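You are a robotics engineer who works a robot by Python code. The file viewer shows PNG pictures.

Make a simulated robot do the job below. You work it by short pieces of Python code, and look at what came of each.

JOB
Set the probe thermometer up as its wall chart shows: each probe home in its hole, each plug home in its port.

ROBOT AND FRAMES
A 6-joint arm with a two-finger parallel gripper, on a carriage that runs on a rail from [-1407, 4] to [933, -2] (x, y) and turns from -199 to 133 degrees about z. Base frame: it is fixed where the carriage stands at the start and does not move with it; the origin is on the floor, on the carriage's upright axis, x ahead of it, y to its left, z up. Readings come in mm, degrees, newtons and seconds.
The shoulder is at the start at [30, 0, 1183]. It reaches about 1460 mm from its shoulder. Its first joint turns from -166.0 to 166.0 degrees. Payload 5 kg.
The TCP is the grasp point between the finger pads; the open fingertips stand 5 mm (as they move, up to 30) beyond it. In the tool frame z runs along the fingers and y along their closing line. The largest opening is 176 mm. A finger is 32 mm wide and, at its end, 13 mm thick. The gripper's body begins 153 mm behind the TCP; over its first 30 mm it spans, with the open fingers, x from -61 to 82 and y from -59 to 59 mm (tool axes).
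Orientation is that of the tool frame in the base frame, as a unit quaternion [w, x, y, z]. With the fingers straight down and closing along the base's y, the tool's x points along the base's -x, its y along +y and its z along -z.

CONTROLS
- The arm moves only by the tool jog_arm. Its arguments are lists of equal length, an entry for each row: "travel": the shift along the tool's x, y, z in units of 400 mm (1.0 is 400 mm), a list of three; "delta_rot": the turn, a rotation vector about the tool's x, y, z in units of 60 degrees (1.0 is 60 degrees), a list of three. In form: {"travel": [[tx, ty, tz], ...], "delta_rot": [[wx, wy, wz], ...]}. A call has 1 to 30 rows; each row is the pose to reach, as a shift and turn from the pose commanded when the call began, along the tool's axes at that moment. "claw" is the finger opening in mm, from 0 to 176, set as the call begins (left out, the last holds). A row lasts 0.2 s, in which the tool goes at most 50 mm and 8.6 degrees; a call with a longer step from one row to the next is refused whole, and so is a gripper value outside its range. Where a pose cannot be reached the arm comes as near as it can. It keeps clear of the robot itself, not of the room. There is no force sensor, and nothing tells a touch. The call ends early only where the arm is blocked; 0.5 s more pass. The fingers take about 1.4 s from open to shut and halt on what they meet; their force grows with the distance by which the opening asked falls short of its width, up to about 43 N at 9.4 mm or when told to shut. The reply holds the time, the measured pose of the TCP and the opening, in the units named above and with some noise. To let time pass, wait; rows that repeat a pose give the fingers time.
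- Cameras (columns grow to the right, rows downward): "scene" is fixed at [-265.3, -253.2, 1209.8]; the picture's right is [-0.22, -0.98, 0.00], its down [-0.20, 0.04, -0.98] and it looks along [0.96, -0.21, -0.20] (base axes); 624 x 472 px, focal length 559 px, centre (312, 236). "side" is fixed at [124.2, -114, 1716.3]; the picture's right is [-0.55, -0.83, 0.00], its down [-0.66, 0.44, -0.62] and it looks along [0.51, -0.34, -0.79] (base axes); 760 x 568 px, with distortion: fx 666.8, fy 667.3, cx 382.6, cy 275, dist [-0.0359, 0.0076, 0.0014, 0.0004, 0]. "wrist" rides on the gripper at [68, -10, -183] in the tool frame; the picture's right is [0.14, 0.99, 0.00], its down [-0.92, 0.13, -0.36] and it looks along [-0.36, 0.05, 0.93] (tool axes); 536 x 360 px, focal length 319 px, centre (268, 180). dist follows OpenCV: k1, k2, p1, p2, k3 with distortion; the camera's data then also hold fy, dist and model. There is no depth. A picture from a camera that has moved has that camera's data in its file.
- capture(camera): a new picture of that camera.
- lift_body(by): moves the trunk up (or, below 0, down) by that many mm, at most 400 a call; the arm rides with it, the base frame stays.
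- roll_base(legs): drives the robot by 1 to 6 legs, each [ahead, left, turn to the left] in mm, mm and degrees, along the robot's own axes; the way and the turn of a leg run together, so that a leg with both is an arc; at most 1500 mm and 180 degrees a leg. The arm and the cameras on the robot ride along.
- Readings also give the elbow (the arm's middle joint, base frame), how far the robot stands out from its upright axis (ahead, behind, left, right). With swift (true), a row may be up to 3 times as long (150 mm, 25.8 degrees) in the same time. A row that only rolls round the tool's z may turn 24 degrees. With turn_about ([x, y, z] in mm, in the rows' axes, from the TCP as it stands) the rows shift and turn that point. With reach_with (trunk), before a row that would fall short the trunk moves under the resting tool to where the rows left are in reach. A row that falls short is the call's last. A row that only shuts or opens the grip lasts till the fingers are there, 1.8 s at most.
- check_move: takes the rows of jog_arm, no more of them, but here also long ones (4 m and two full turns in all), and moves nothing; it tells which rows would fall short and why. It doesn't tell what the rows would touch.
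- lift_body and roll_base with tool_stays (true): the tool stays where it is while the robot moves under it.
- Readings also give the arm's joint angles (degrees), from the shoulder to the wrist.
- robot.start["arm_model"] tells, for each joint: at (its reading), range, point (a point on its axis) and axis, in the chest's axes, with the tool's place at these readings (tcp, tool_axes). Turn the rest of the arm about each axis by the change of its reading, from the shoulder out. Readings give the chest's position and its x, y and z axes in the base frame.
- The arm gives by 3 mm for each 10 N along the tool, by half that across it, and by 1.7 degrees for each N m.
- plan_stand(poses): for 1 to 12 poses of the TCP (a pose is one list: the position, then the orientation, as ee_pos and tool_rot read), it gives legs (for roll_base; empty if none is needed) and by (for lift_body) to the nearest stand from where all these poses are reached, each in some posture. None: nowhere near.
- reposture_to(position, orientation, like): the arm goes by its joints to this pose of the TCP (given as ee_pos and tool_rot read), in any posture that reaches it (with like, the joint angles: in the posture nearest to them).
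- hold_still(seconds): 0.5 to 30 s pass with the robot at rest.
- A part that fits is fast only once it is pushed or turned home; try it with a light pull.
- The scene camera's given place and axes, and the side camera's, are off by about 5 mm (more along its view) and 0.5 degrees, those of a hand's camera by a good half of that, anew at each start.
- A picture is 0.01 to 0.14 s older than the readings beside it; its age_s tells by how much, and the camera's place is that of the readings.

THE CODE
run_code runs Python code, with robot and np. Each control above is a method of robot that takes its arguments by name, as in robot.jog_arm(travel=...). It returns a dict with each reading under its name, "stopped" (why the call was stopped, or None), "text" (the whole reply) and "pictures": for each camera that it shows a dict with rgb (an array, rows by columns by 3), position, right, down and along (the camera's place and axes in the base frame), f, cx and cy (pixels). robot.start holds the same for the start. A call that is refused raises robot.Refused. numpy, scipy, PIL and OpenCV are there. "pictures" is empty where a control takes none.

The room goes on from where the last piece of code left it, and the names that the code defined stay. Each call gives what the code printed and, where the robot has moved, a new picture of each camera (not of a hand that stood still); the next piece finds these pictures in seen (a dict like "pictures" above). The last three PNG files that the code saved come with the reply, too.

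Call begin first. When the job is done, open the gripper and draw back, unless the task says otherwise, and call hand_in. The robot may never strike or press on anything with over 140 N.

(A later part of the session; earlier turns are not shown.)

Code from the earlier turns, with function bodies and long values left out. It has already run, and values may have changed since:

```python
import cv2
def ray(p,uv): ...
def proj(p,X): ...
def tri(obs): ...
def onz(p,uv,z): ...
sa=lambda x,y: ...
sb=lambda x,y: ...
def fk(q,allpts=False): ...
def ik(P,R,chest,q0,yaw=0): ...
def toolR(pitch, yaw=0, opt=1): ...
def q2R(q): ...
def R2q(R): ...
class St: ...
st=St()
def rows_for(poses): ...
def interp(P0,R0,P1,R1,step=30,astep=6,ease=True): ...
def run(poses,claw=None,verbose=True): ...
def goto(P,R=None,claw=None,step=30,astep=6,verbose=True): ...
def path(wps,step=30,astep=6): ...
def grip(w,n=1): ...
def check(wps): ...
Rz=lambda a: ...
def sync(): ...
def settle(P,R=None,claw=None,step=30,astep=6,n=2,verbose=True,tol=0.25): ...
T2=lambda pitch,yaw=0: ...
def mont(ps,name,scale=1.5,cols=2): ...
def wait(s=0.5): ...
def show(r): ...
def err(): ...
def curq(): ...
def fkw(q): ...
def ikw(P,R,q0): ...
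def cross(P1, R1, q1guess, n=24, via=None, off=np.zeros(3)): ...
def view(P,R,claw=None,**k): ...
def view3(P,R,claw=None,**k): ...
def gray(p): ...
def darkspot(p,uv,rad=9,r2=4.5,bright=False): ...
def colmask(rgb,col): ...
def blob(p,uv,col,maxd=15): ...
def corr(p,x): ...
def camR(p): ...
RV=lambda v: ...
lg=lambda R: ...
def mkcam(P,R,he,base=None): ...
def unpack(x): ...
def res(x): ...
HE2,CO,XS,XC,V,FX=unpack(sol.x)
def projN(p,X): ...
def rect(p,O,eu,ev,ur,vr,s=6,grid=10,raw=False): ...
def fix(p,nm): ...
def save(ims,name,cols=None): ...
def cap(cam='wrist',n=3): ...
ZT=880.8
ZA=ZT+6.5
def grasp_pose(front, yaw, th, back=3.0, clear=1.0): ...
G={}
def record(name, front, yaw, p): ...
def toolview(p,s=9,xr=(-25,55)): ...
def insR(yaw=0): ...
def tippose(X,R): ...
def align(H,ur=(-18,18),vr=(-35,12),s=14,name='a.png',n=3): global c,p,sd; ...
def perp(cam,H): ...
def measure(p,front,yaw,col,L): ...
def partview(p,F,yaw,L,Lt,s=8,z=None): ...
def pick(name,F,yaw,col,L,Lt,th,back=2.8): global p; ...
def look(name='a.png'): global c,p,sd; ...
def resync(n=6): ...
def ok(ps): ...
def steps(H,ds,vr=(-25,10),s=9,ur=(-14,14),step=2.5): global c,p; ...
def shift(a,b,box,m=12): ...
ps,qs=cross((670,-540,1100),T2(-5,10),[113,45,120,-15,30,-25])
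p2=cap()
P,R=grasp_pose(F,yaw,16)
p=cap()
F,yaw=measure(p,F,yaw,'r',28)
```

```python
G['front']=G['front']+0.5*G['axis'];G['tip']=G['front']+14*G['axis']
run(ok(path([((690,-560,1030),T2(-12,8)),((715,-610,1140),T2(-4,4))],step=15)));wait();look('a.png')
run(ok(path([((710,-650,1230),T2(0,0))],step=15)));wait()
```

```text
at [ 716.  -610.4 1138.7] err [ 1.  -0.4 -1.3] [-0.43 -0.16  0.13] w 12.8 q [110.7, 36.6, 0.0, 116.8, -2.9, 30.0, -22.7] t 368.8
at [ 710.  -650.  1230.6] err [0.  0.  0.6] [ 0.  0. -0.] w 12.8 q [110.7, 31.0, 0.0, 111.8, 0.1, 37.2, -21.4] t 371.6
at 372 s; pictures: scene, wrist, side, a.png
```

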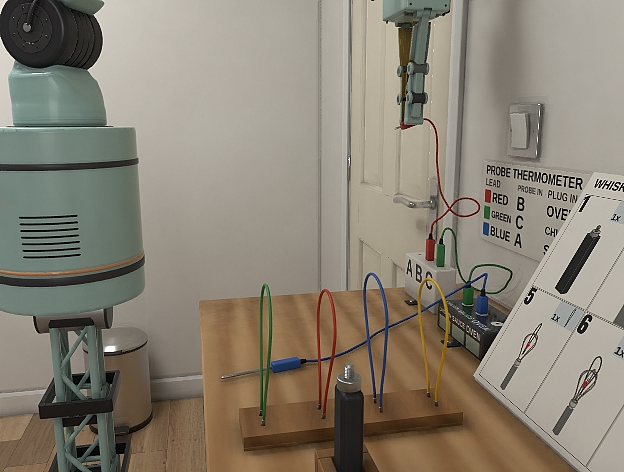

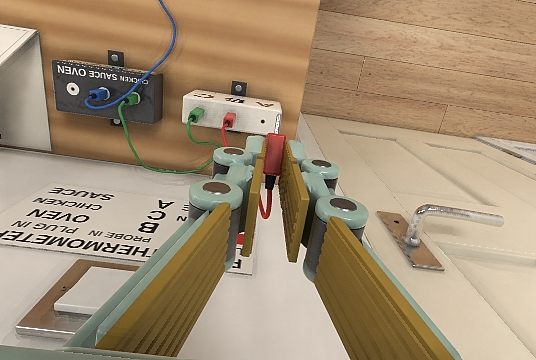

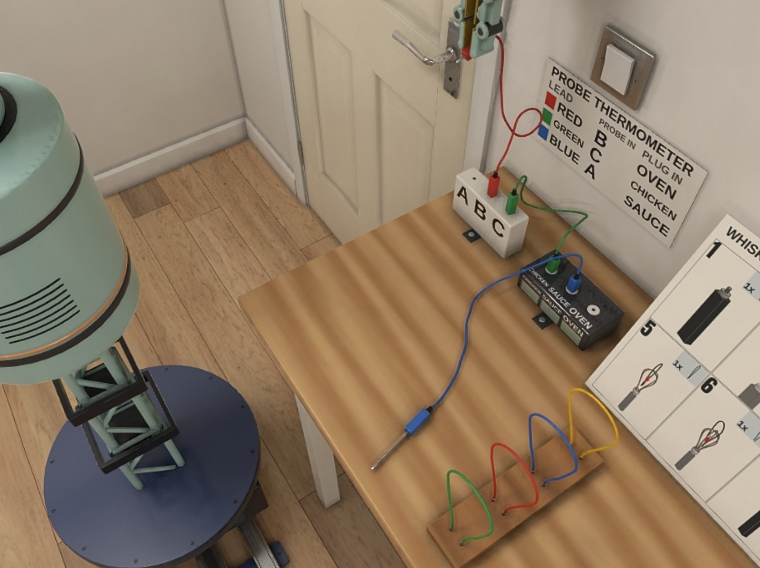

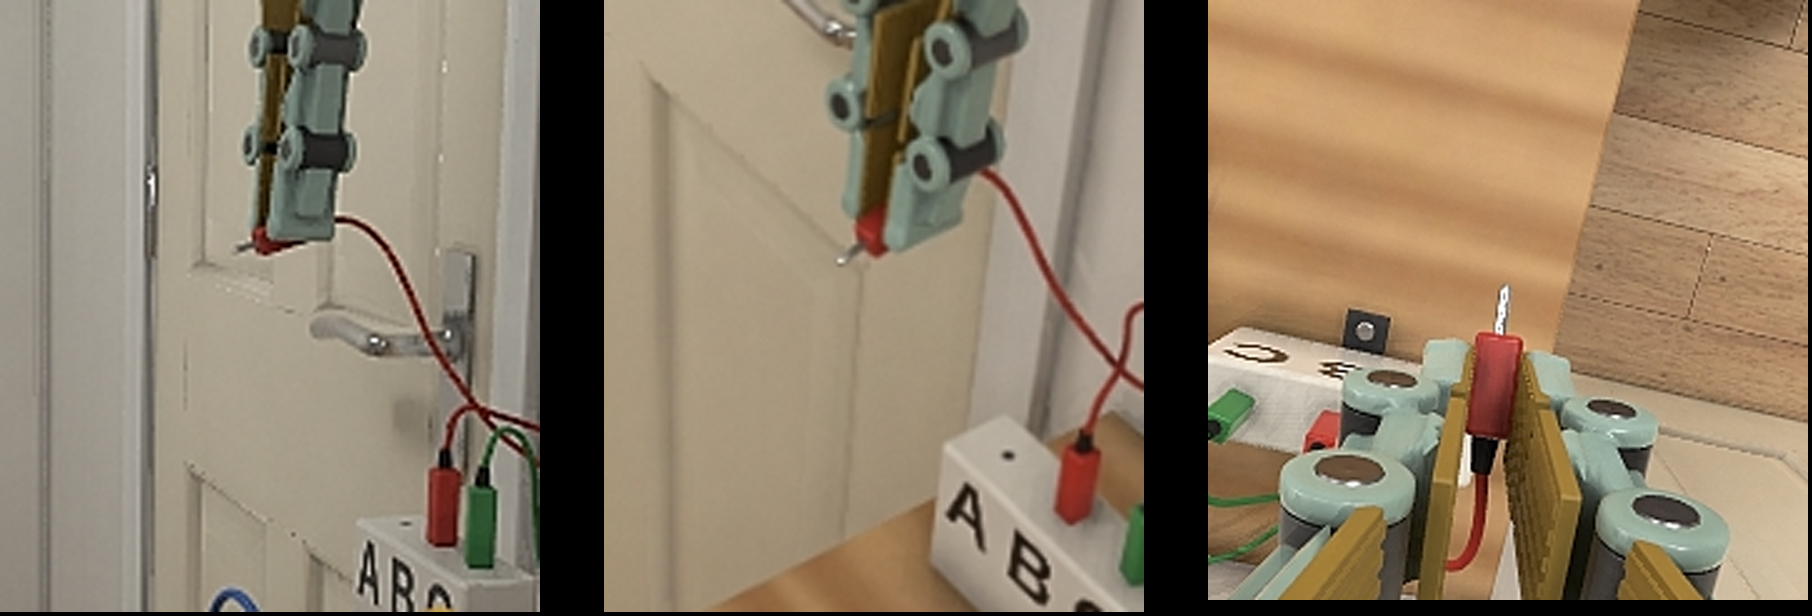

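```python
def look2(name='a.png'):
    c=cap('scene',1);sd=cap('side',1)
    save([cv2.resize(c['rgb'][0:340,340:580],None,fx=3,fy=3,interpolation=cv2.INTER_CUBIC),cv2.resize(sd['rgb'][0:340,420:680],None,fx=3,fy=3,interpolation=cv2.INTER_CUBIC)],name)
run(ok(path([((700,-665,1300),T2(3,0))],step=12)));wait();look2('a.png')
run(ok(path([((690,-675,1350),T2(6,0))],step=12)));wait();look2('b.png')
```

```text
at [ 698.7 -662.2 1301. ] err [-1.3  2.8  1. ] [-0.41 -0.16  0.09] w 12.8 q [111.8, 26.7, 0.0, 109.0, 2.3, 41.3, -24.0] t 373.9
at [ 689.6 -672.3 1350.9] err [-0.4  2.7  0.9] [-0.32  0.01  0.16] w 12.8 q [112.7, 23.8, 0.0, 106.9, 3.7, 43.6, -25.8] t 375.9
at 376 s; pictures: scene, wrist, side, a.png, b.png
```

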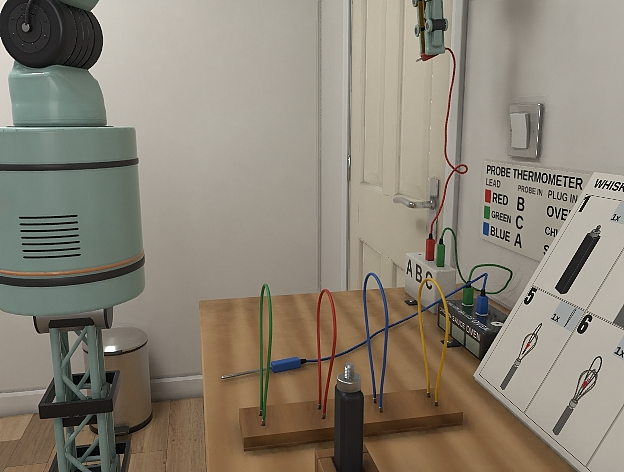

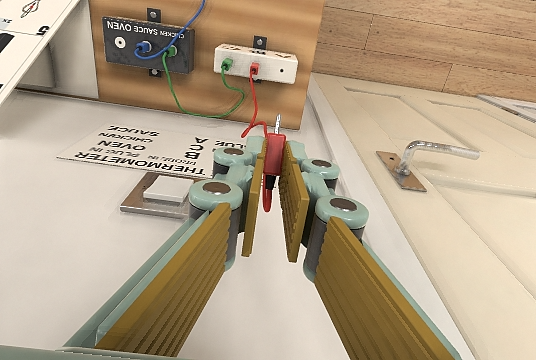

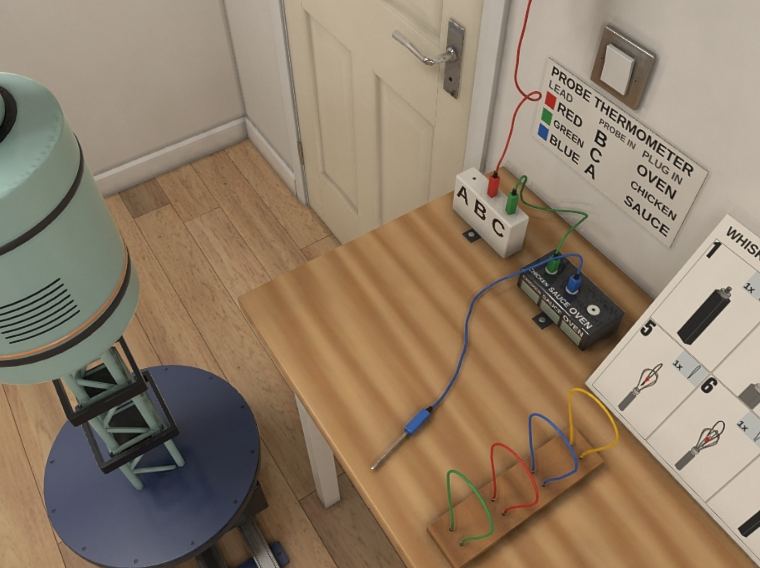

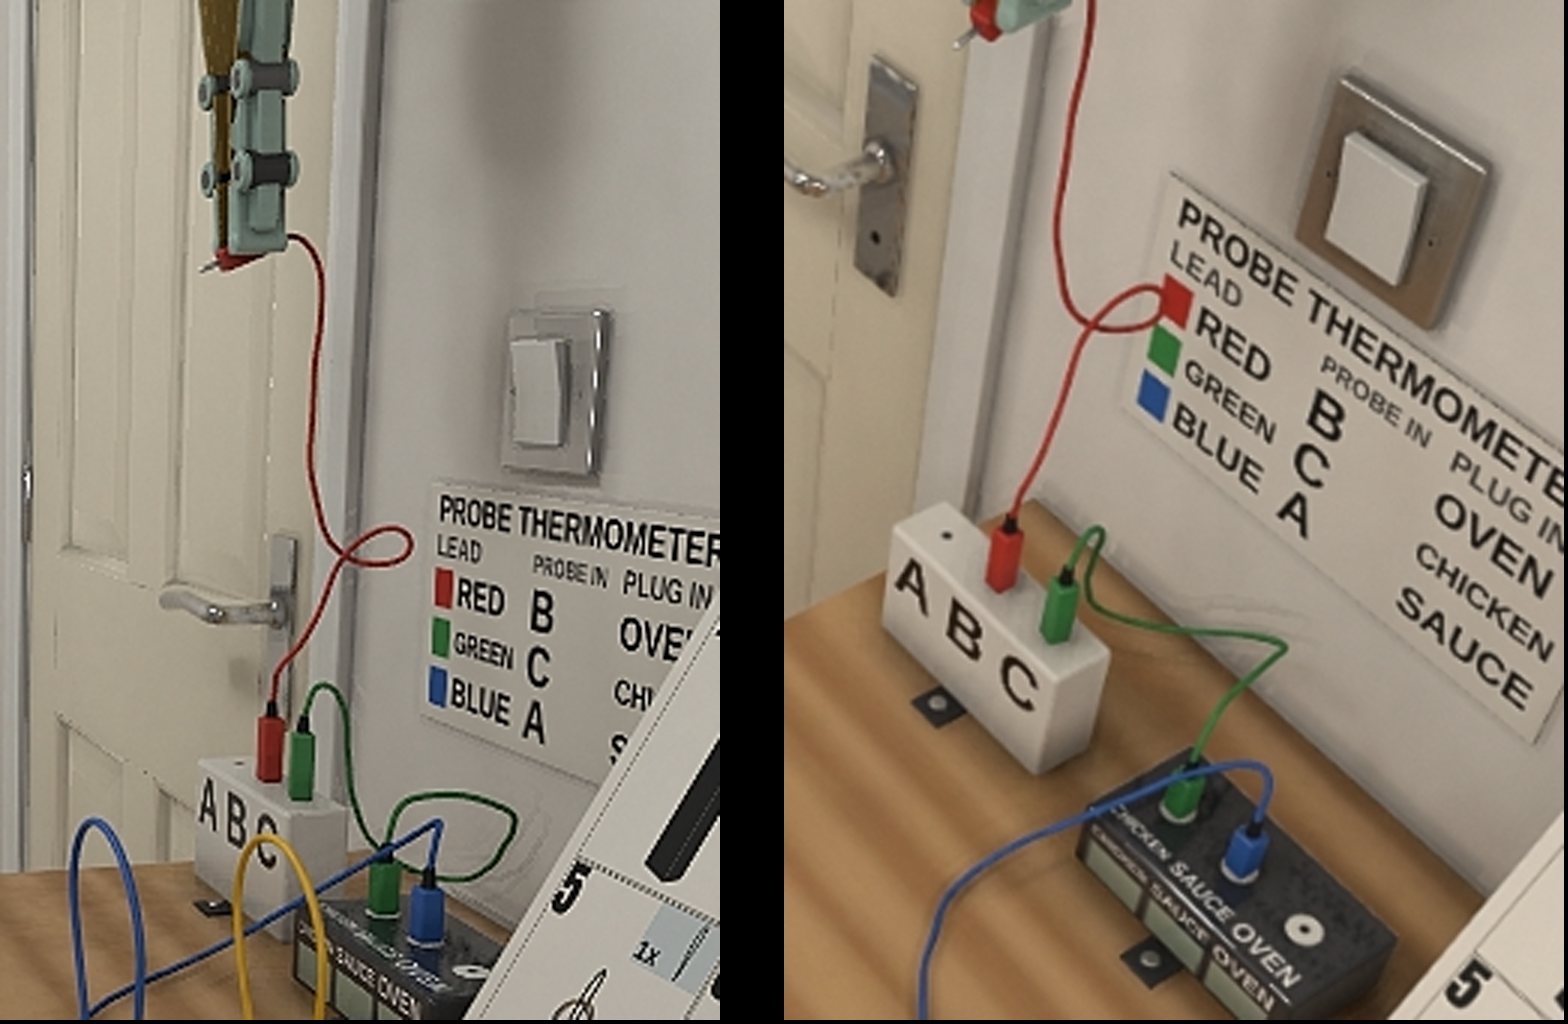

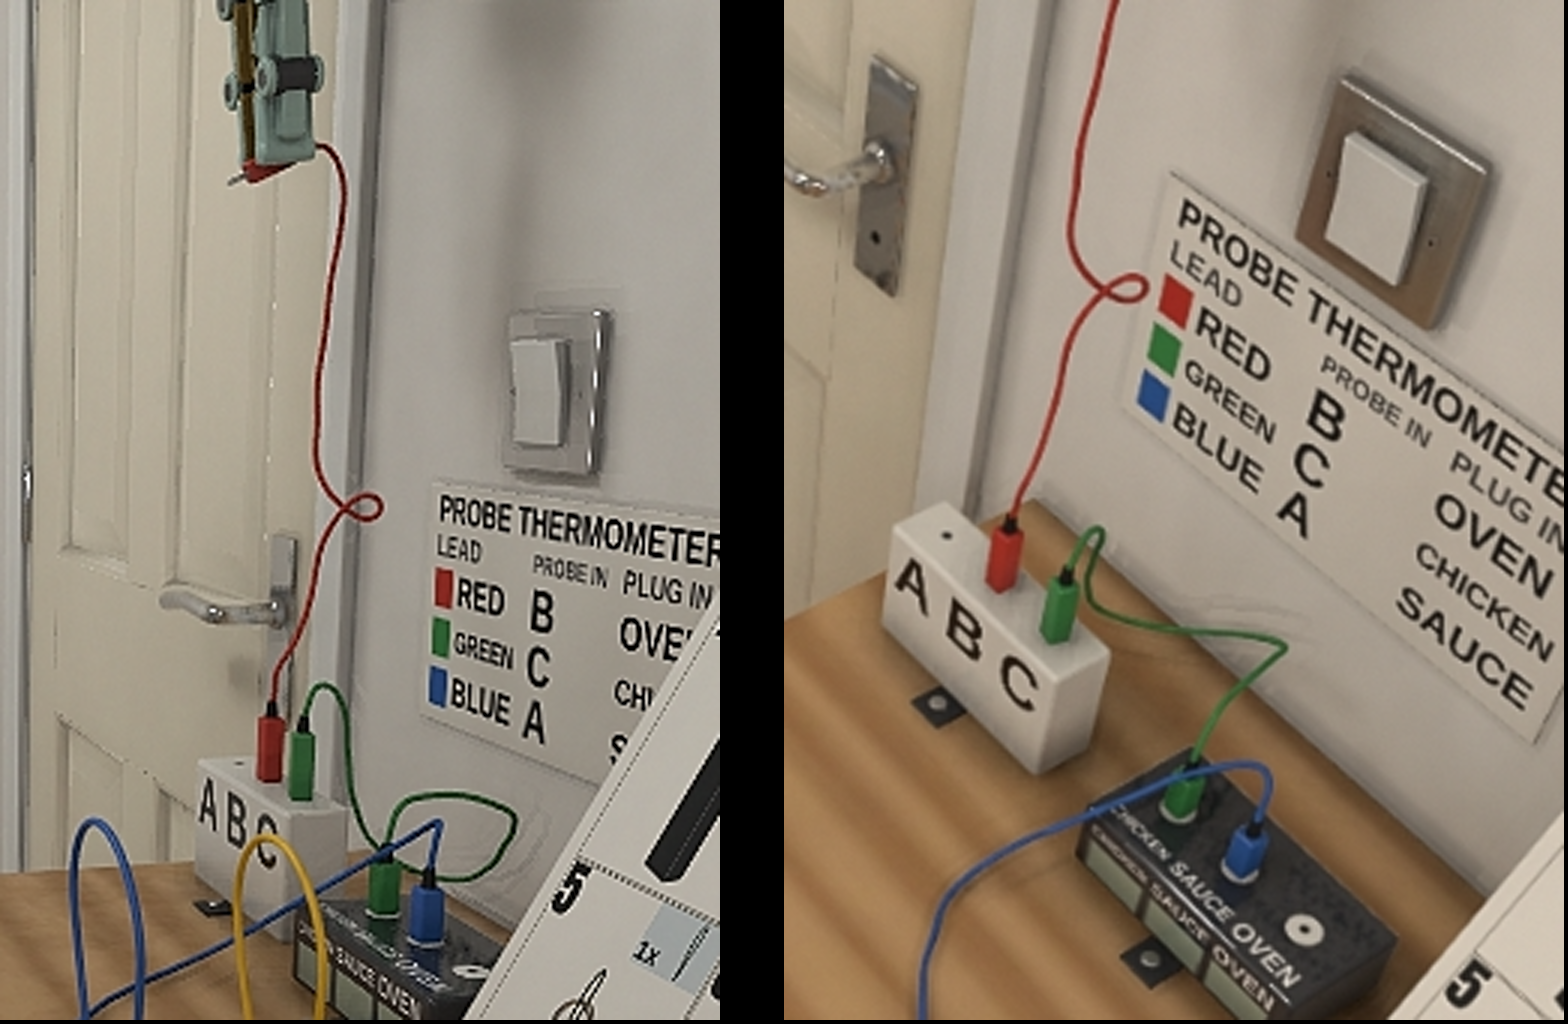

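```python
run(ok(path([((720,-660,1270),T2(6,0)),((830,-650,1210),T2(6,0))],step=12)));wait();look2('a.png')
run(ok(path([((900,-650,1210),T2(6,0))],step=12)));wait();look2('b.png')
```

```text
at [ 830.4 -648.6 1212.3] err [0.4 1.4 2.3] [-0.4  -0.23  0.17] w 12.8 q [101.7, 28.5, 0.0, 121.5, 3.7, 23.9, -15.5] t 380.6
at [ 899.3 -648.7 1210.1] err [-0.7  1.3  0.1] [-0.32  0.    0.  ] w 12.8 q [95.1, 28.0, 0.0, 122.9, 1.5, 22.9, -6.9] t 382.8
at 383 s; pictures: scene, wrist, side, a.png, b.png
```

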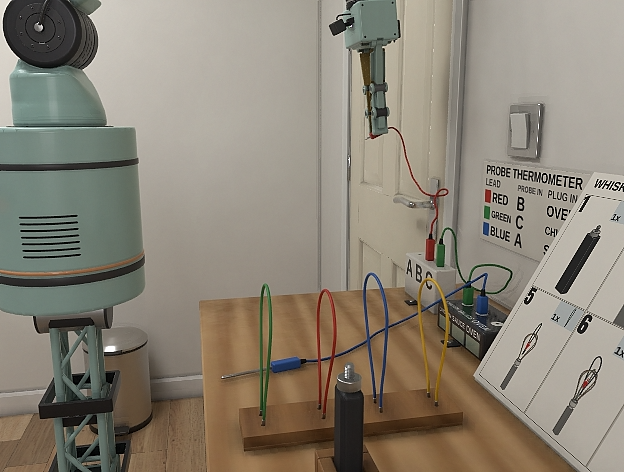

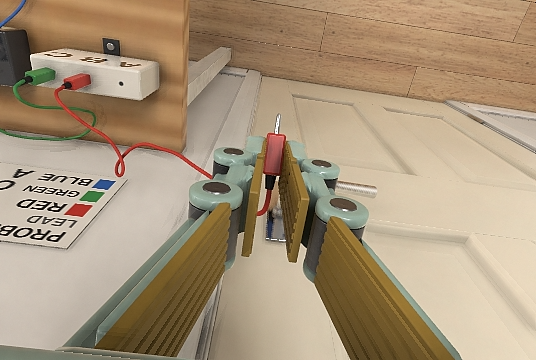

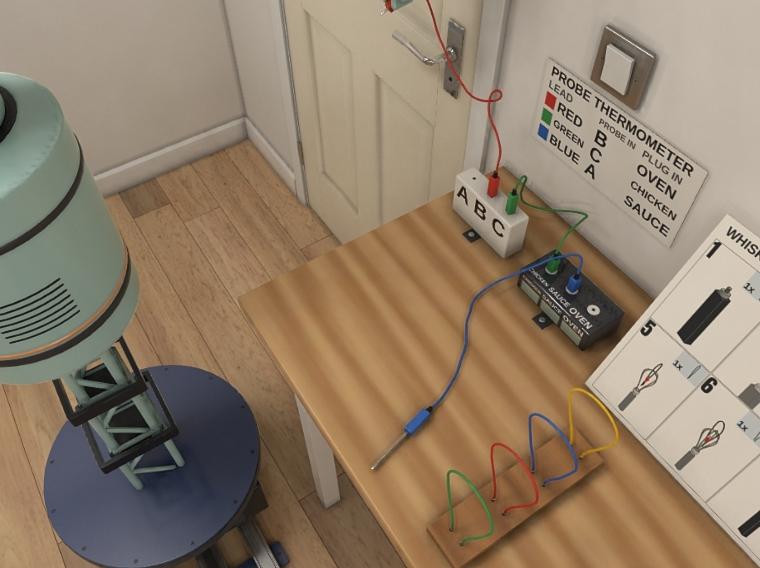

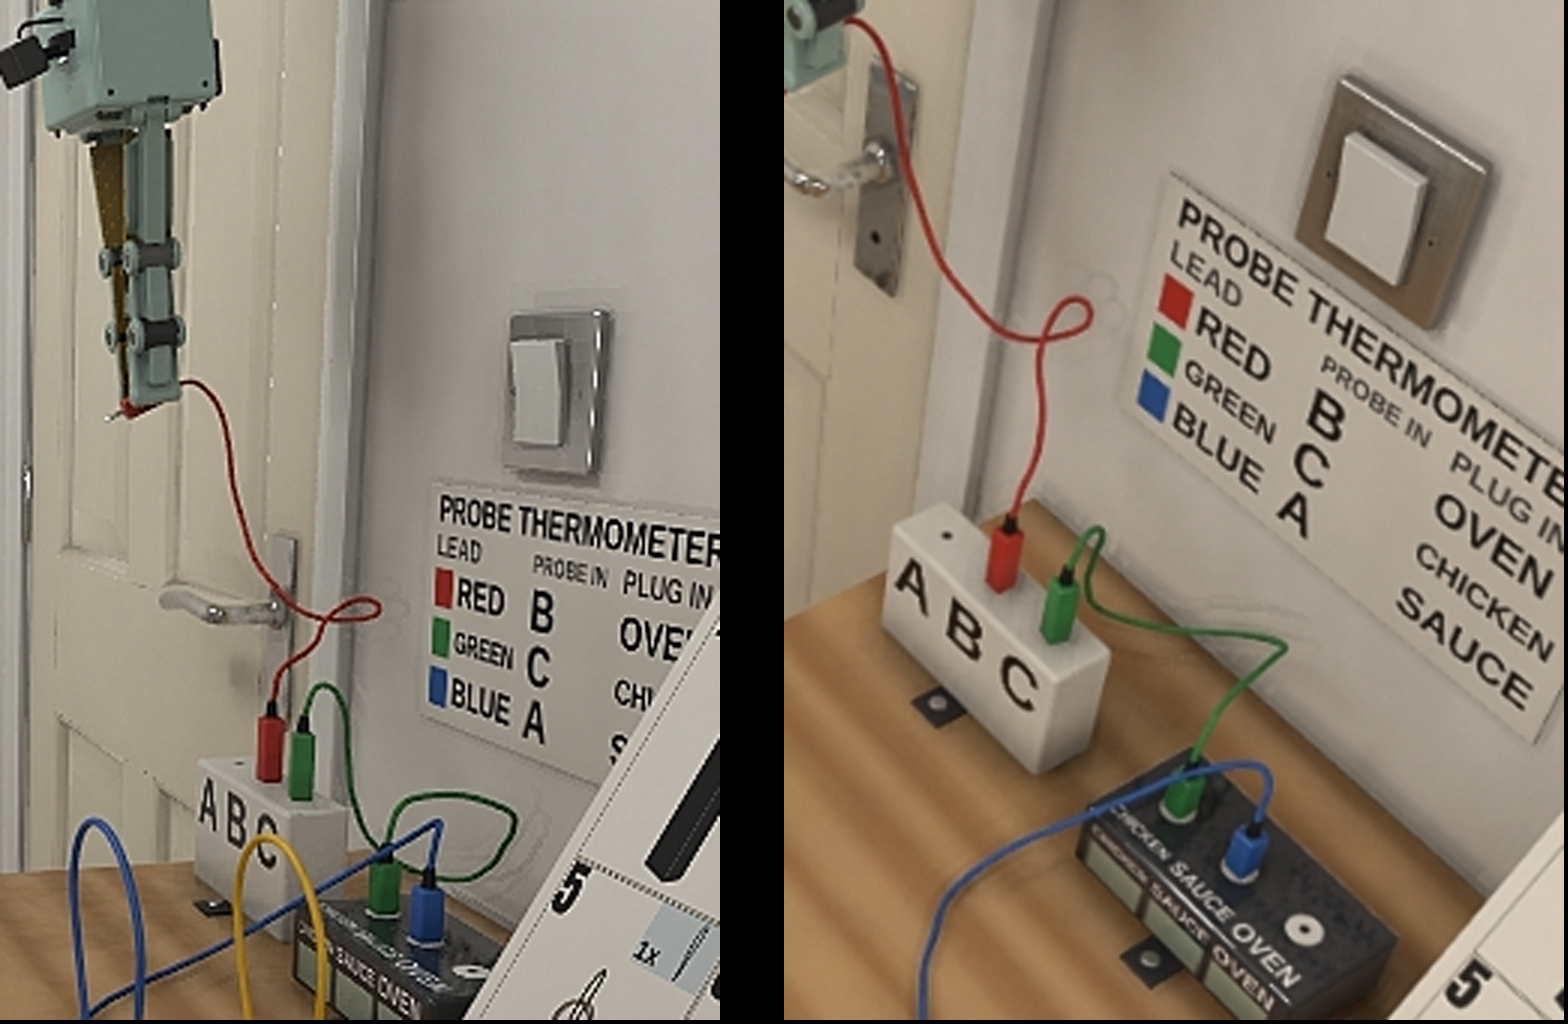

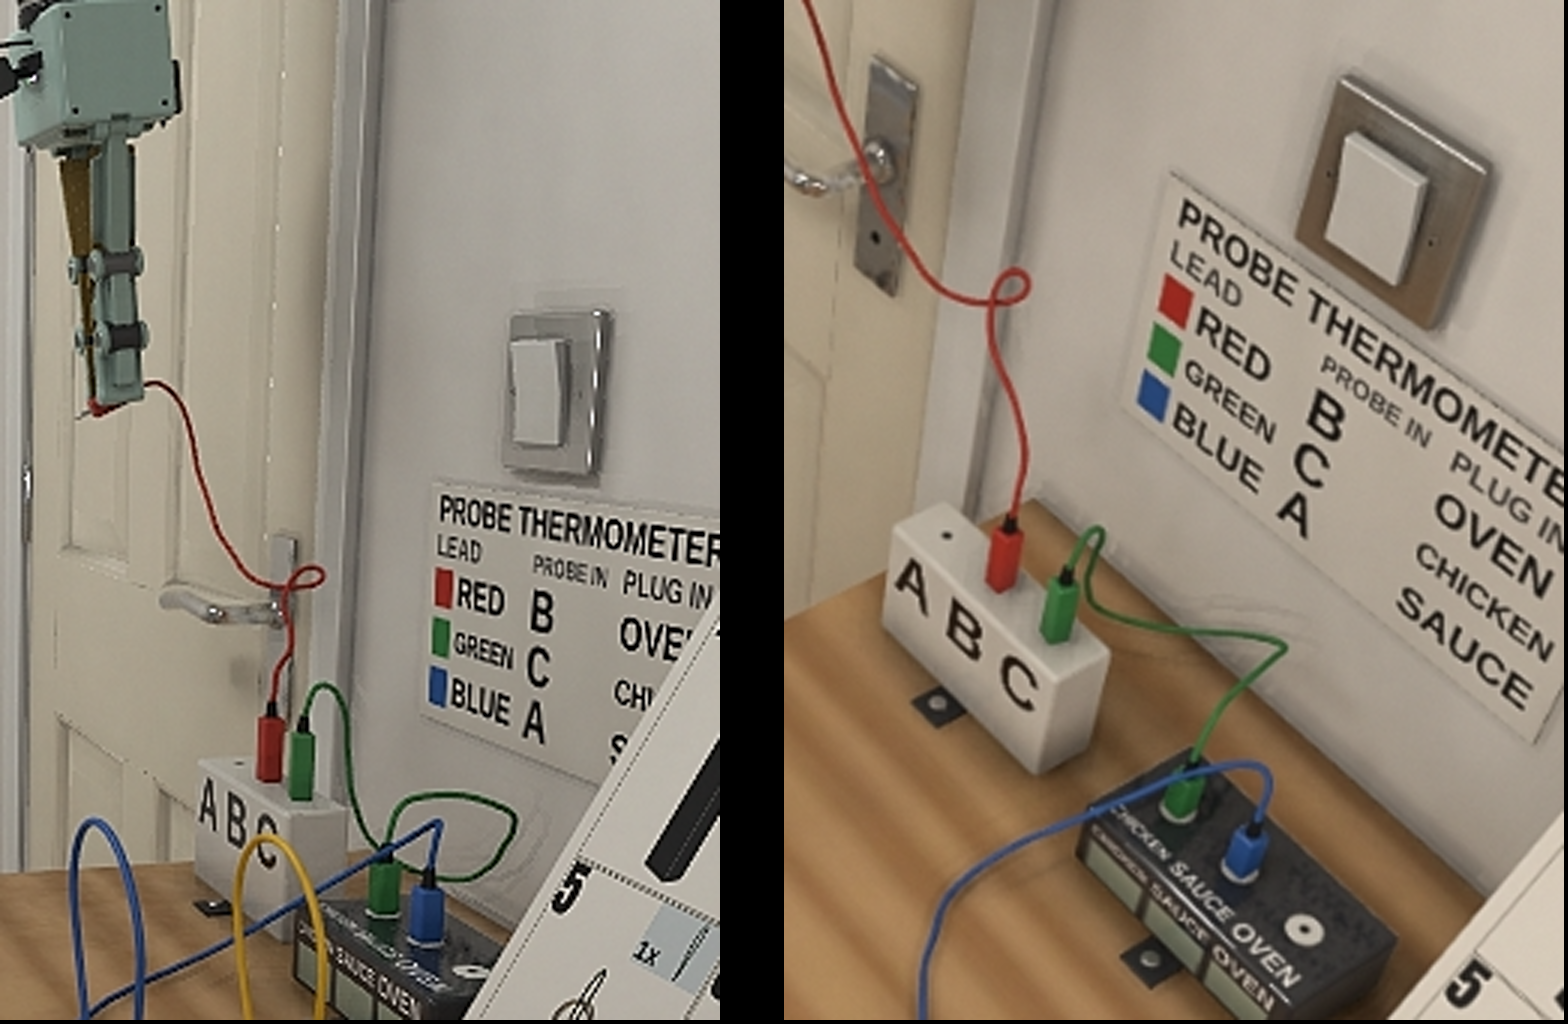

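```python
run(ok(path([((780,-660,1220),T2(6,0)),((660,-670,1220),T2(6,0))],step=15)))
P,R=tippose((540,-685,1120),insR(0))
ps,qs=cross(P,R,[140,50,135,-50,-70,0],off=G['front']);print(qs[[0,6,12,18,-1]])
run(ok(ps));wait();look2()
```

```text
at [ 658.9 -669.6 1217.1] err [-1.1  0.4 -2.9] [-0.49  0.17  0.15] w 12.8 q [115.0, 32.2, 0.0, 111.8, 5.2, 30.2, -29.9] t 387.4
[[114.47  31.55 113.64   2.69  26.4  -28.41]
 [115.7   30.09 125.64 -11.    -1.02 -22.5 ]
 [122.77  33.51 133.71 -24.69 -28.44 -16.59]
 [132.98  42.38 136.33 -38.38 -55.87 -10.67]
 [140.74  54.07 133.16 -49.78 -78.72  -5.75]]
at [ 539.3 -659.5 1159.3] err [-0.4   0.77 -0.02] [-0.38  0.2   0.26] w 12.8 q [141.0, 54.2, 0.0, 133.0, -50.3, -79.1, -6.0] t 392.6
at 393 s; pictures: scene, wrist, side, a.png
```

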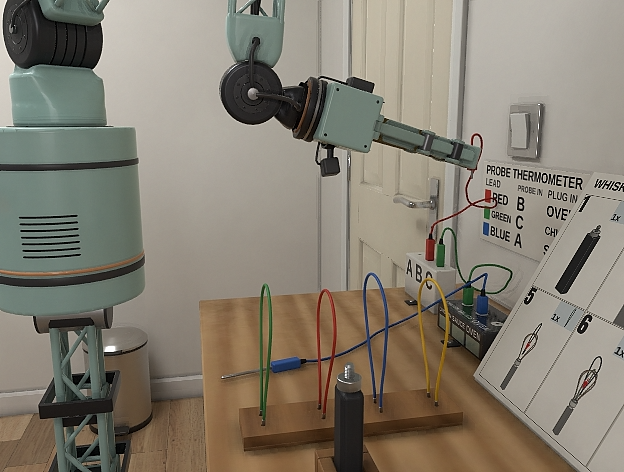

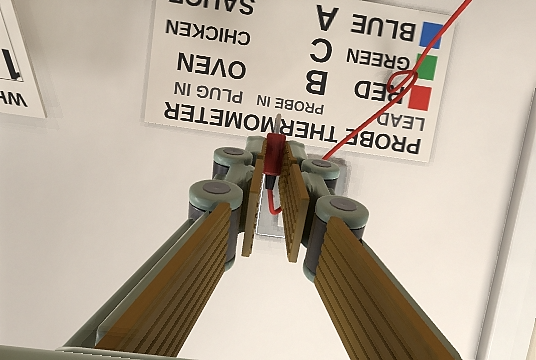

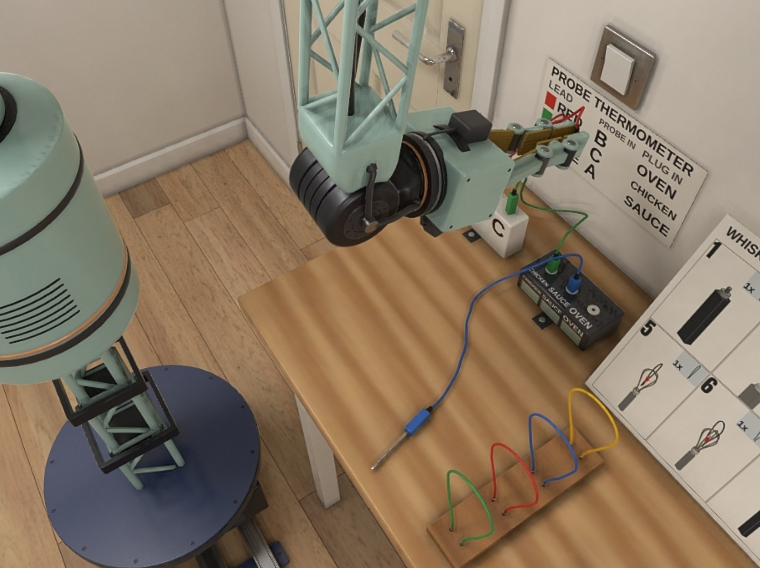

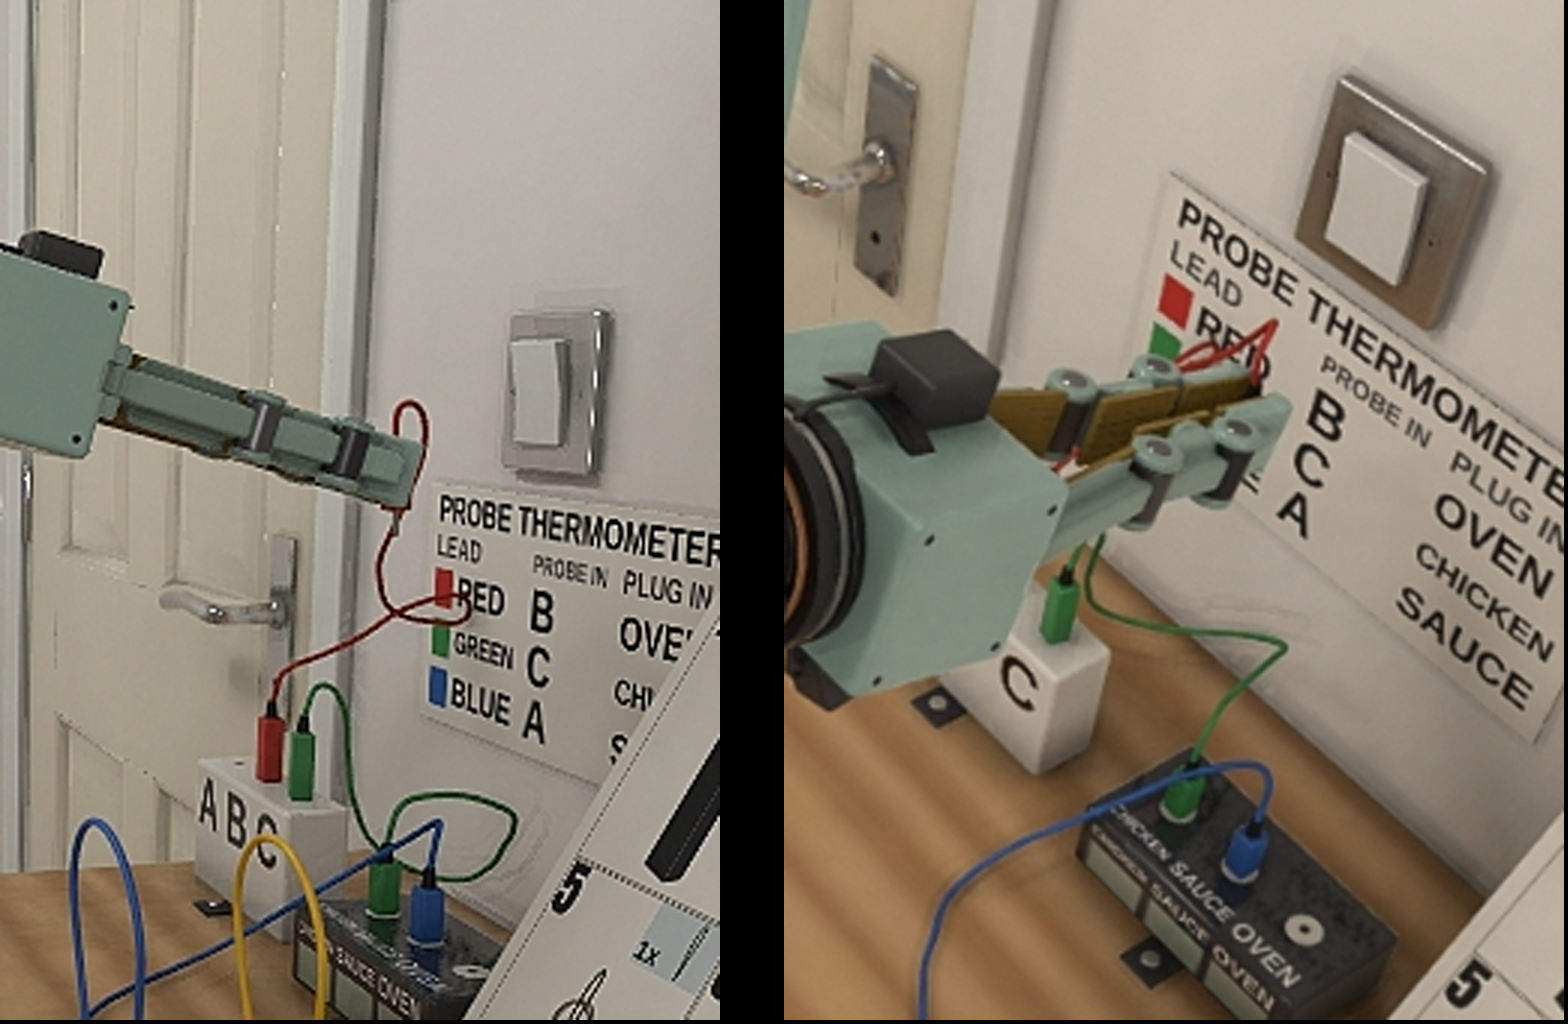

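```python
H=FX['oven'];R=insR(-6)
run(ok(path([tippose((460,-685,1050),R),tippose((420,-680,1005),R)],step=12)));wait();look2('b.png')
run(ok(path([tippose(H+[0.5,0.7,28],R)],step=8)));wait()
align(H,ur=(-40,60),vr=(-110,20),s=5)
```

```text
at [ 422.2 -656.  1044.5] err [-0.09 -0.63  0.18] [-0.42  0.   -0.08] w 12.8 q [146.0, 65.5, 0.0, 120.5, -49.3, -78.4, -4.7] t 396.6
at [ 420.  -644.5  993.2] err [0.37 1.29 0.1 ] [-0.42 -0.03  0.15] w 12.8 q [147.0, 70.4, 0.0, 118.2, -49.9, -80.1, -6.7] t 398.9
predicted tip - hole [ 0.41  0.48 28.09] side dir [0.88 0.47 0.  ]
at 399 s; pictures: scene, wrist, side, b.png, a.png
```

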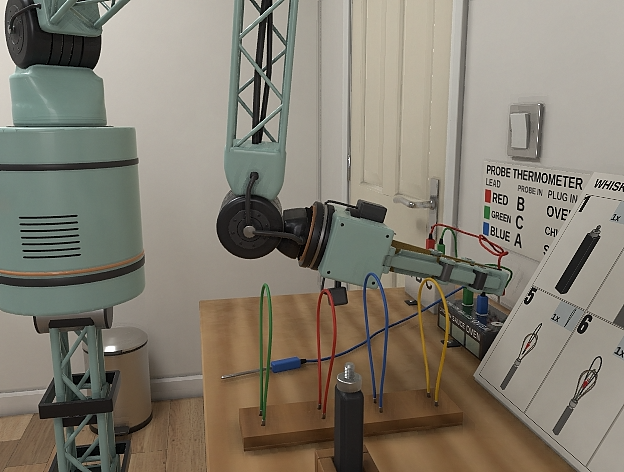

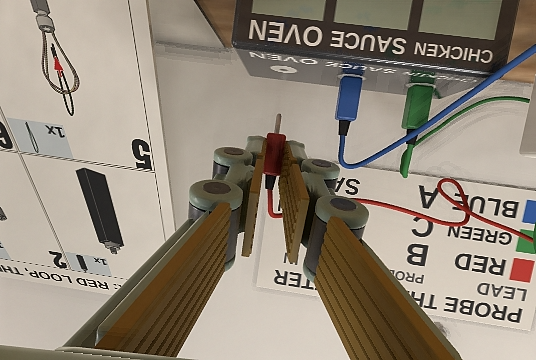

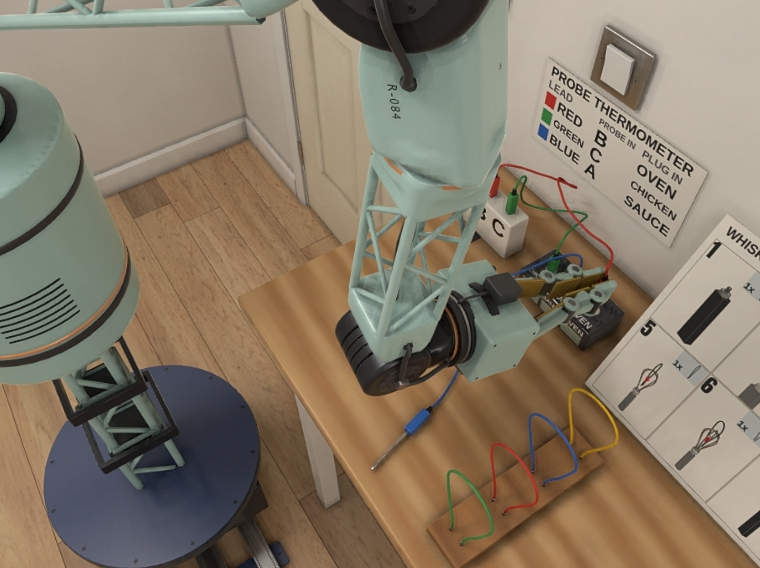

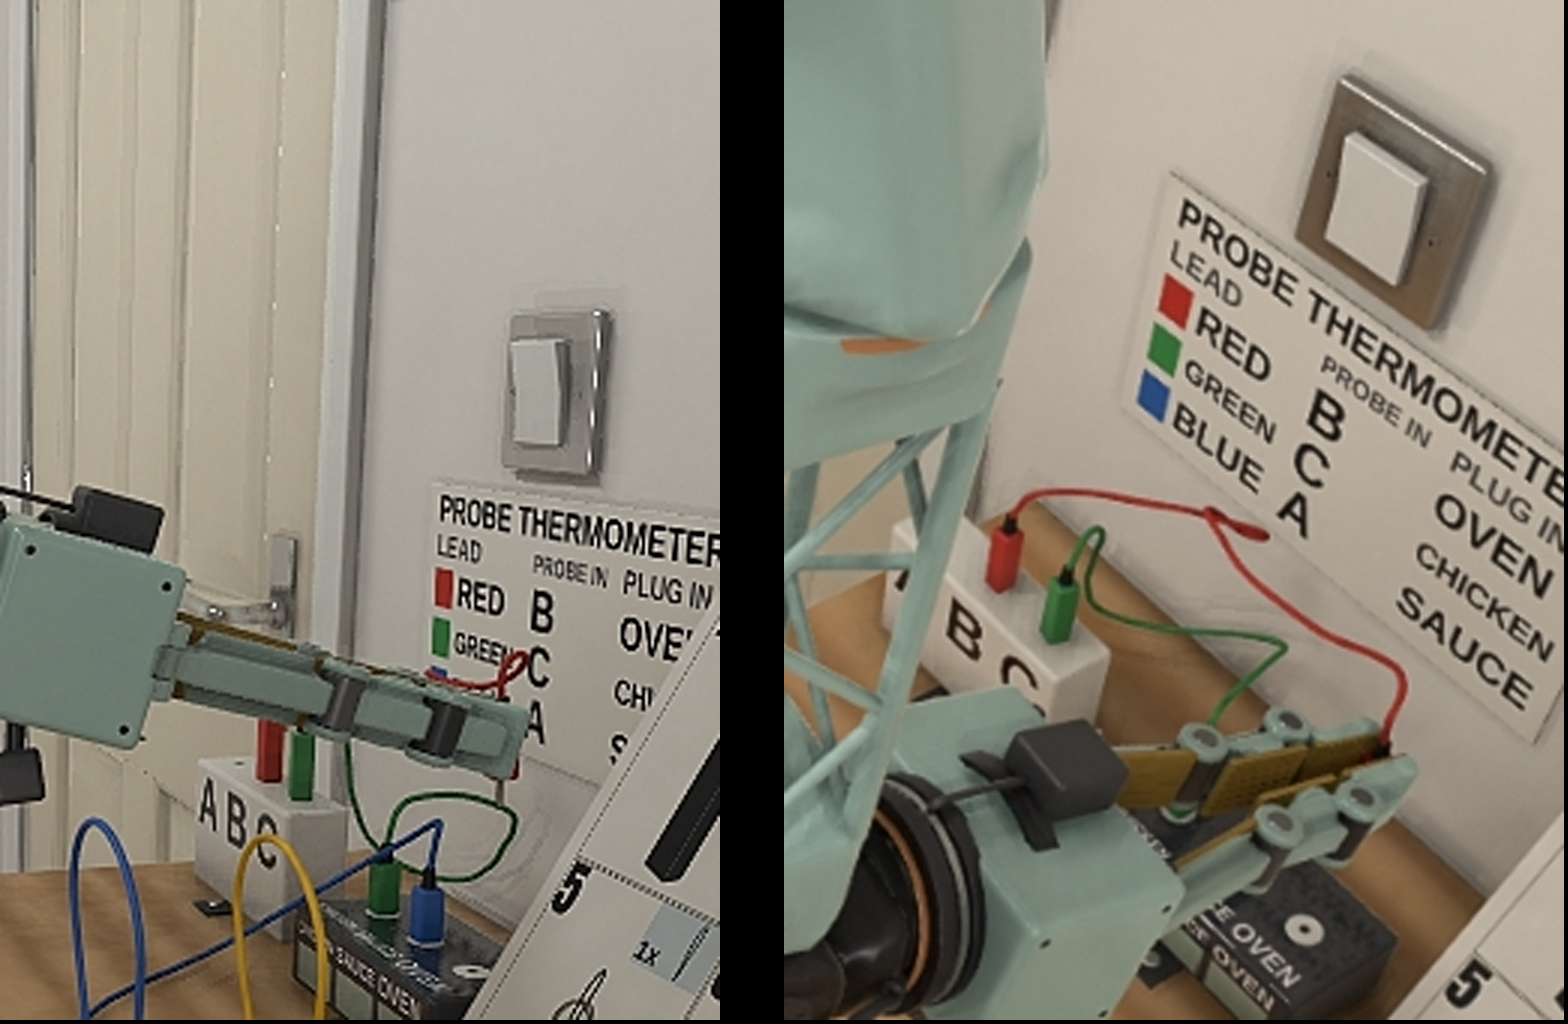

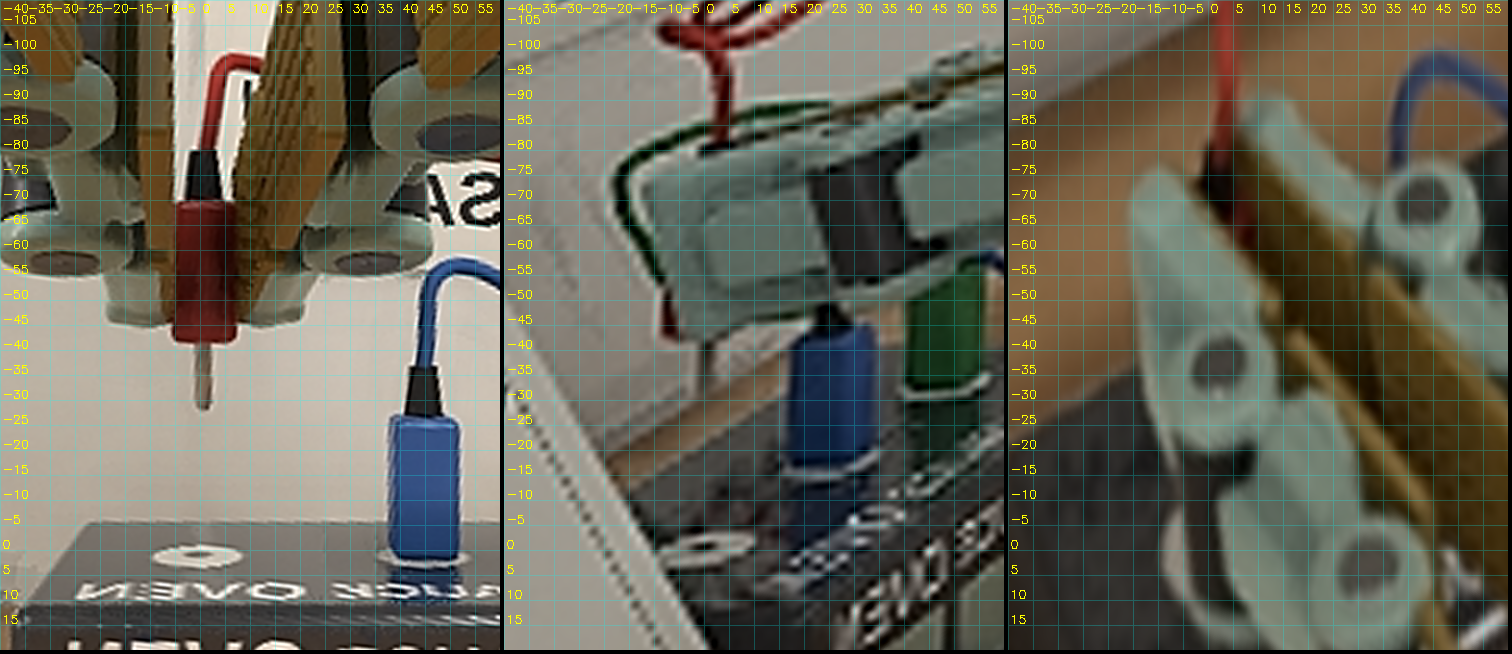

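```python
ims=[];acc=[]
for d in ([0,0,45],[0,0.5,4],[0,0.5,4],[0,0.5,4]):
    goto(st.P+d,step=10,verbose=False);wait();c=cap('scene',4)
    O=st.P+st.R@G['front']
    ims.append(rect(c,O,(0,1,0),(0,0,-1),(-18,14),(-42,20),s=12,grid=5))
    acc.append(rect(c,O,(0,1,0),(0,0,-1),(-18,14),(-42,20),s=12,raw=True)[0])
    im,us,vs=rect(c,O,(0,1,0),(0,0,-1),(-6,6),(3,12),s=6,raw=True);g=im.mean(2);w=np.clip(np.median(g[:,np.r_[0:8,-8:0]],1)[:,None]-g-6,0,None)
    k=np.polyfit(vs,(w*us).sum(1)/w.sum(1),1);print('slope deg',np.degrees(np.arctan(k[0])),'y at tip',np.polyval(k,14),'y at face',k[1])
save(ims,'a.png')
```

```text
slope deg 21.587450052702938 y at tip 1.2767240093631695 y at face -4.262721184494599
slope deg -24.466058590464137 y at tip -3.539660854870833 y at face 2.8304935366349766
slope deg -5.295979805713898 y at tip -0.25408254346386916 y at face 1.0436674234799628
slope deg 3.4229813383781966 y at tip 0.9120221427271733 y at face 0.07463352845745944
at 404 s; pictures: scene, wrist, side, a.png
```

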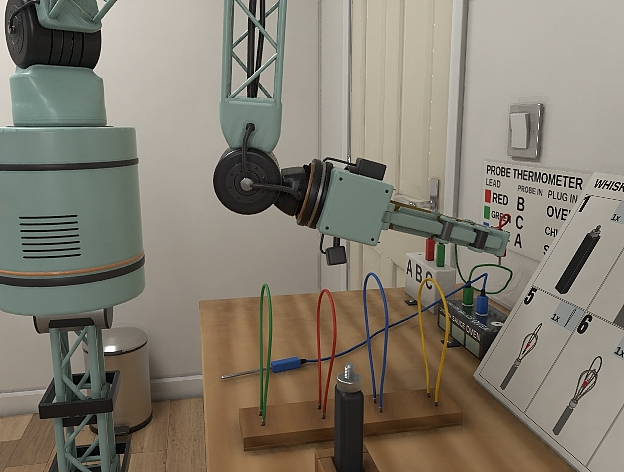

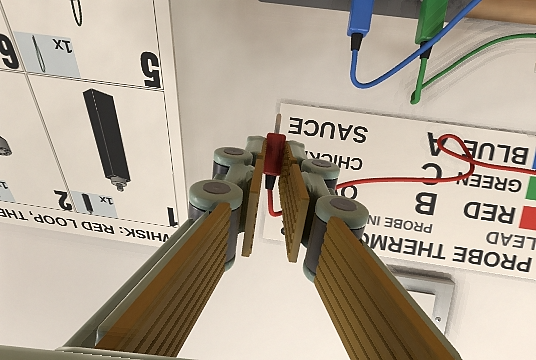

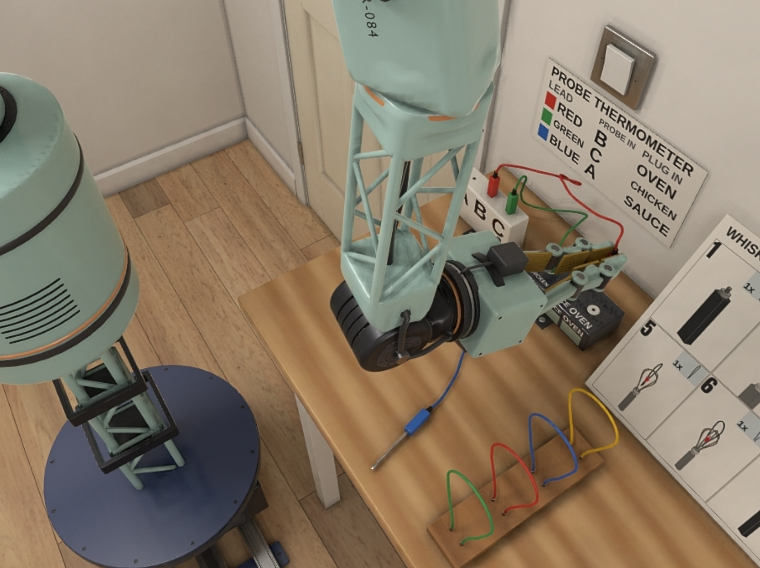

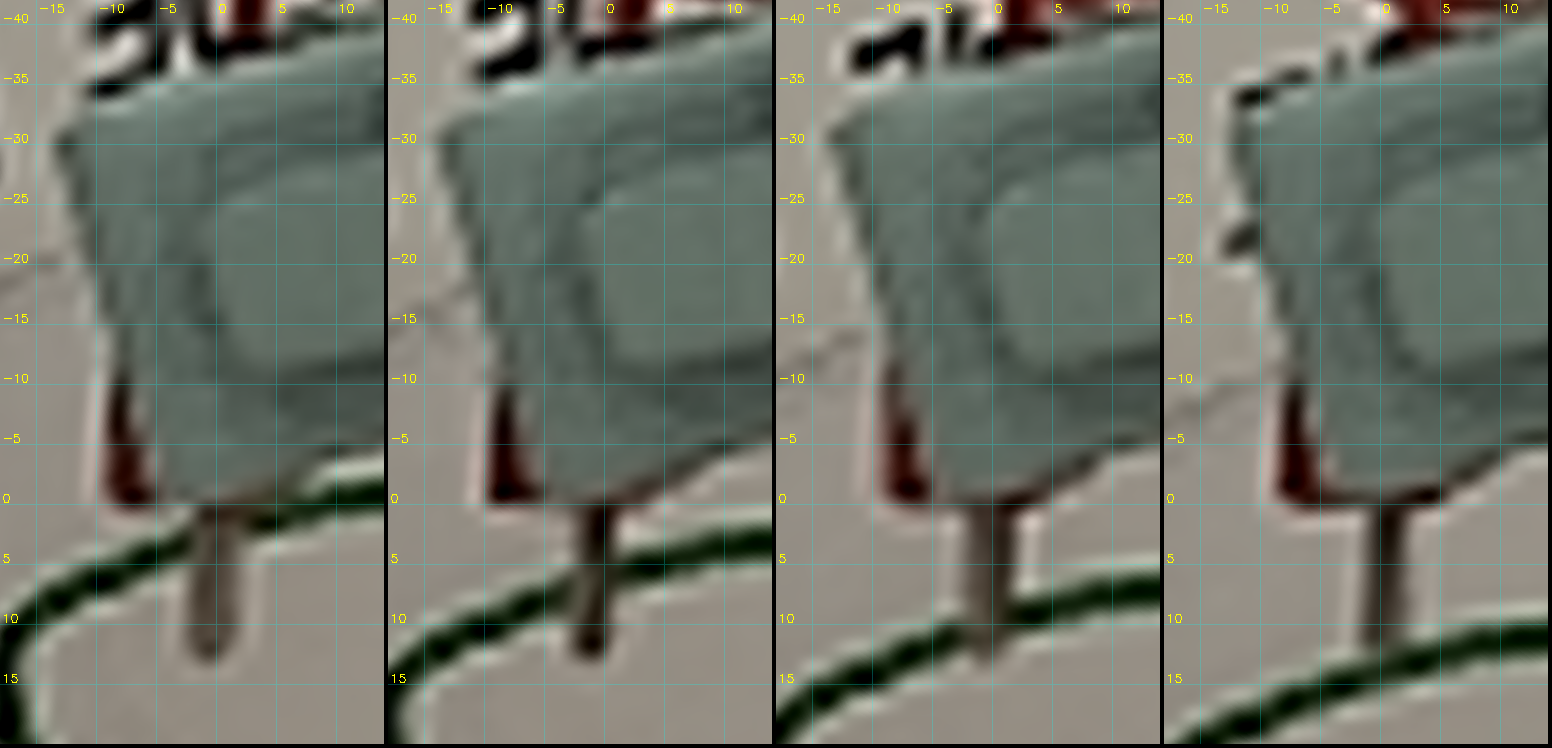

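```python
th=np.arctan2(G['axis'][2],G['axis'][0])+np.radians(3.0)
G['axis']=np.array([np.cos(th),0,np.sin(th)]);G['tip']=G['front']+14*G['axis']
R=insR(-6);ims=[]
goto(*tippose(H+[0.5,0.7,92],R),step=5,astep=1.5)
for d in ([0,0,1],[0,0.5,4],[0,0.5,4],[0,0.5,4]):
    goto(st.P+d,step=10,verbose=False);wait();c=cap('scene',4)
    O=st.P+st.R@G['front']
    ims.append(rect(c,O,(0,1,0),(0,0,-1),(-18,14),(-52,20),s=11,grid=5))
save(ims,'b.png')
run(ok(path([tippose(H+[0.3,0.7,25],R)],step=12)));goto(*tippose(H+[0.3,0.7,4],R),step=6);wait()
align(H,n=4)
```

```text
at [ 418.8 -648.1 1058.5] err [-0.69 -0.96  0.14] [-0.28  0.14  0.03] w 12.8 q [146.5, 62.5, 0.0, 121.9, -49.8, -74.2, -3.7] t 405.3
at [ 418.5 -647.2  990.8] err [-0.79 -0.06 -0.56] [-0.46  0.06  0.2 ] w 12.8 q [146.6, 69.0, 0.0, 118.5, -49.3, -76.4, -6.0] t 411.4
at [ 419.1 -647.7  969.3] err [-0.19 -0.56 -1.06] [-0.46  0.06  0.2 ] w 12.8 q [146.5, 70.9, 0.0, 117.3, -49.1, -76.9, -6.6] t 412.5
predicted tip - hole [0.4  0.56 3.34] side dir [0.88 0.47 0.  ]
at 413 s; pictures: scene, wrist, side, b.png, a.png
```

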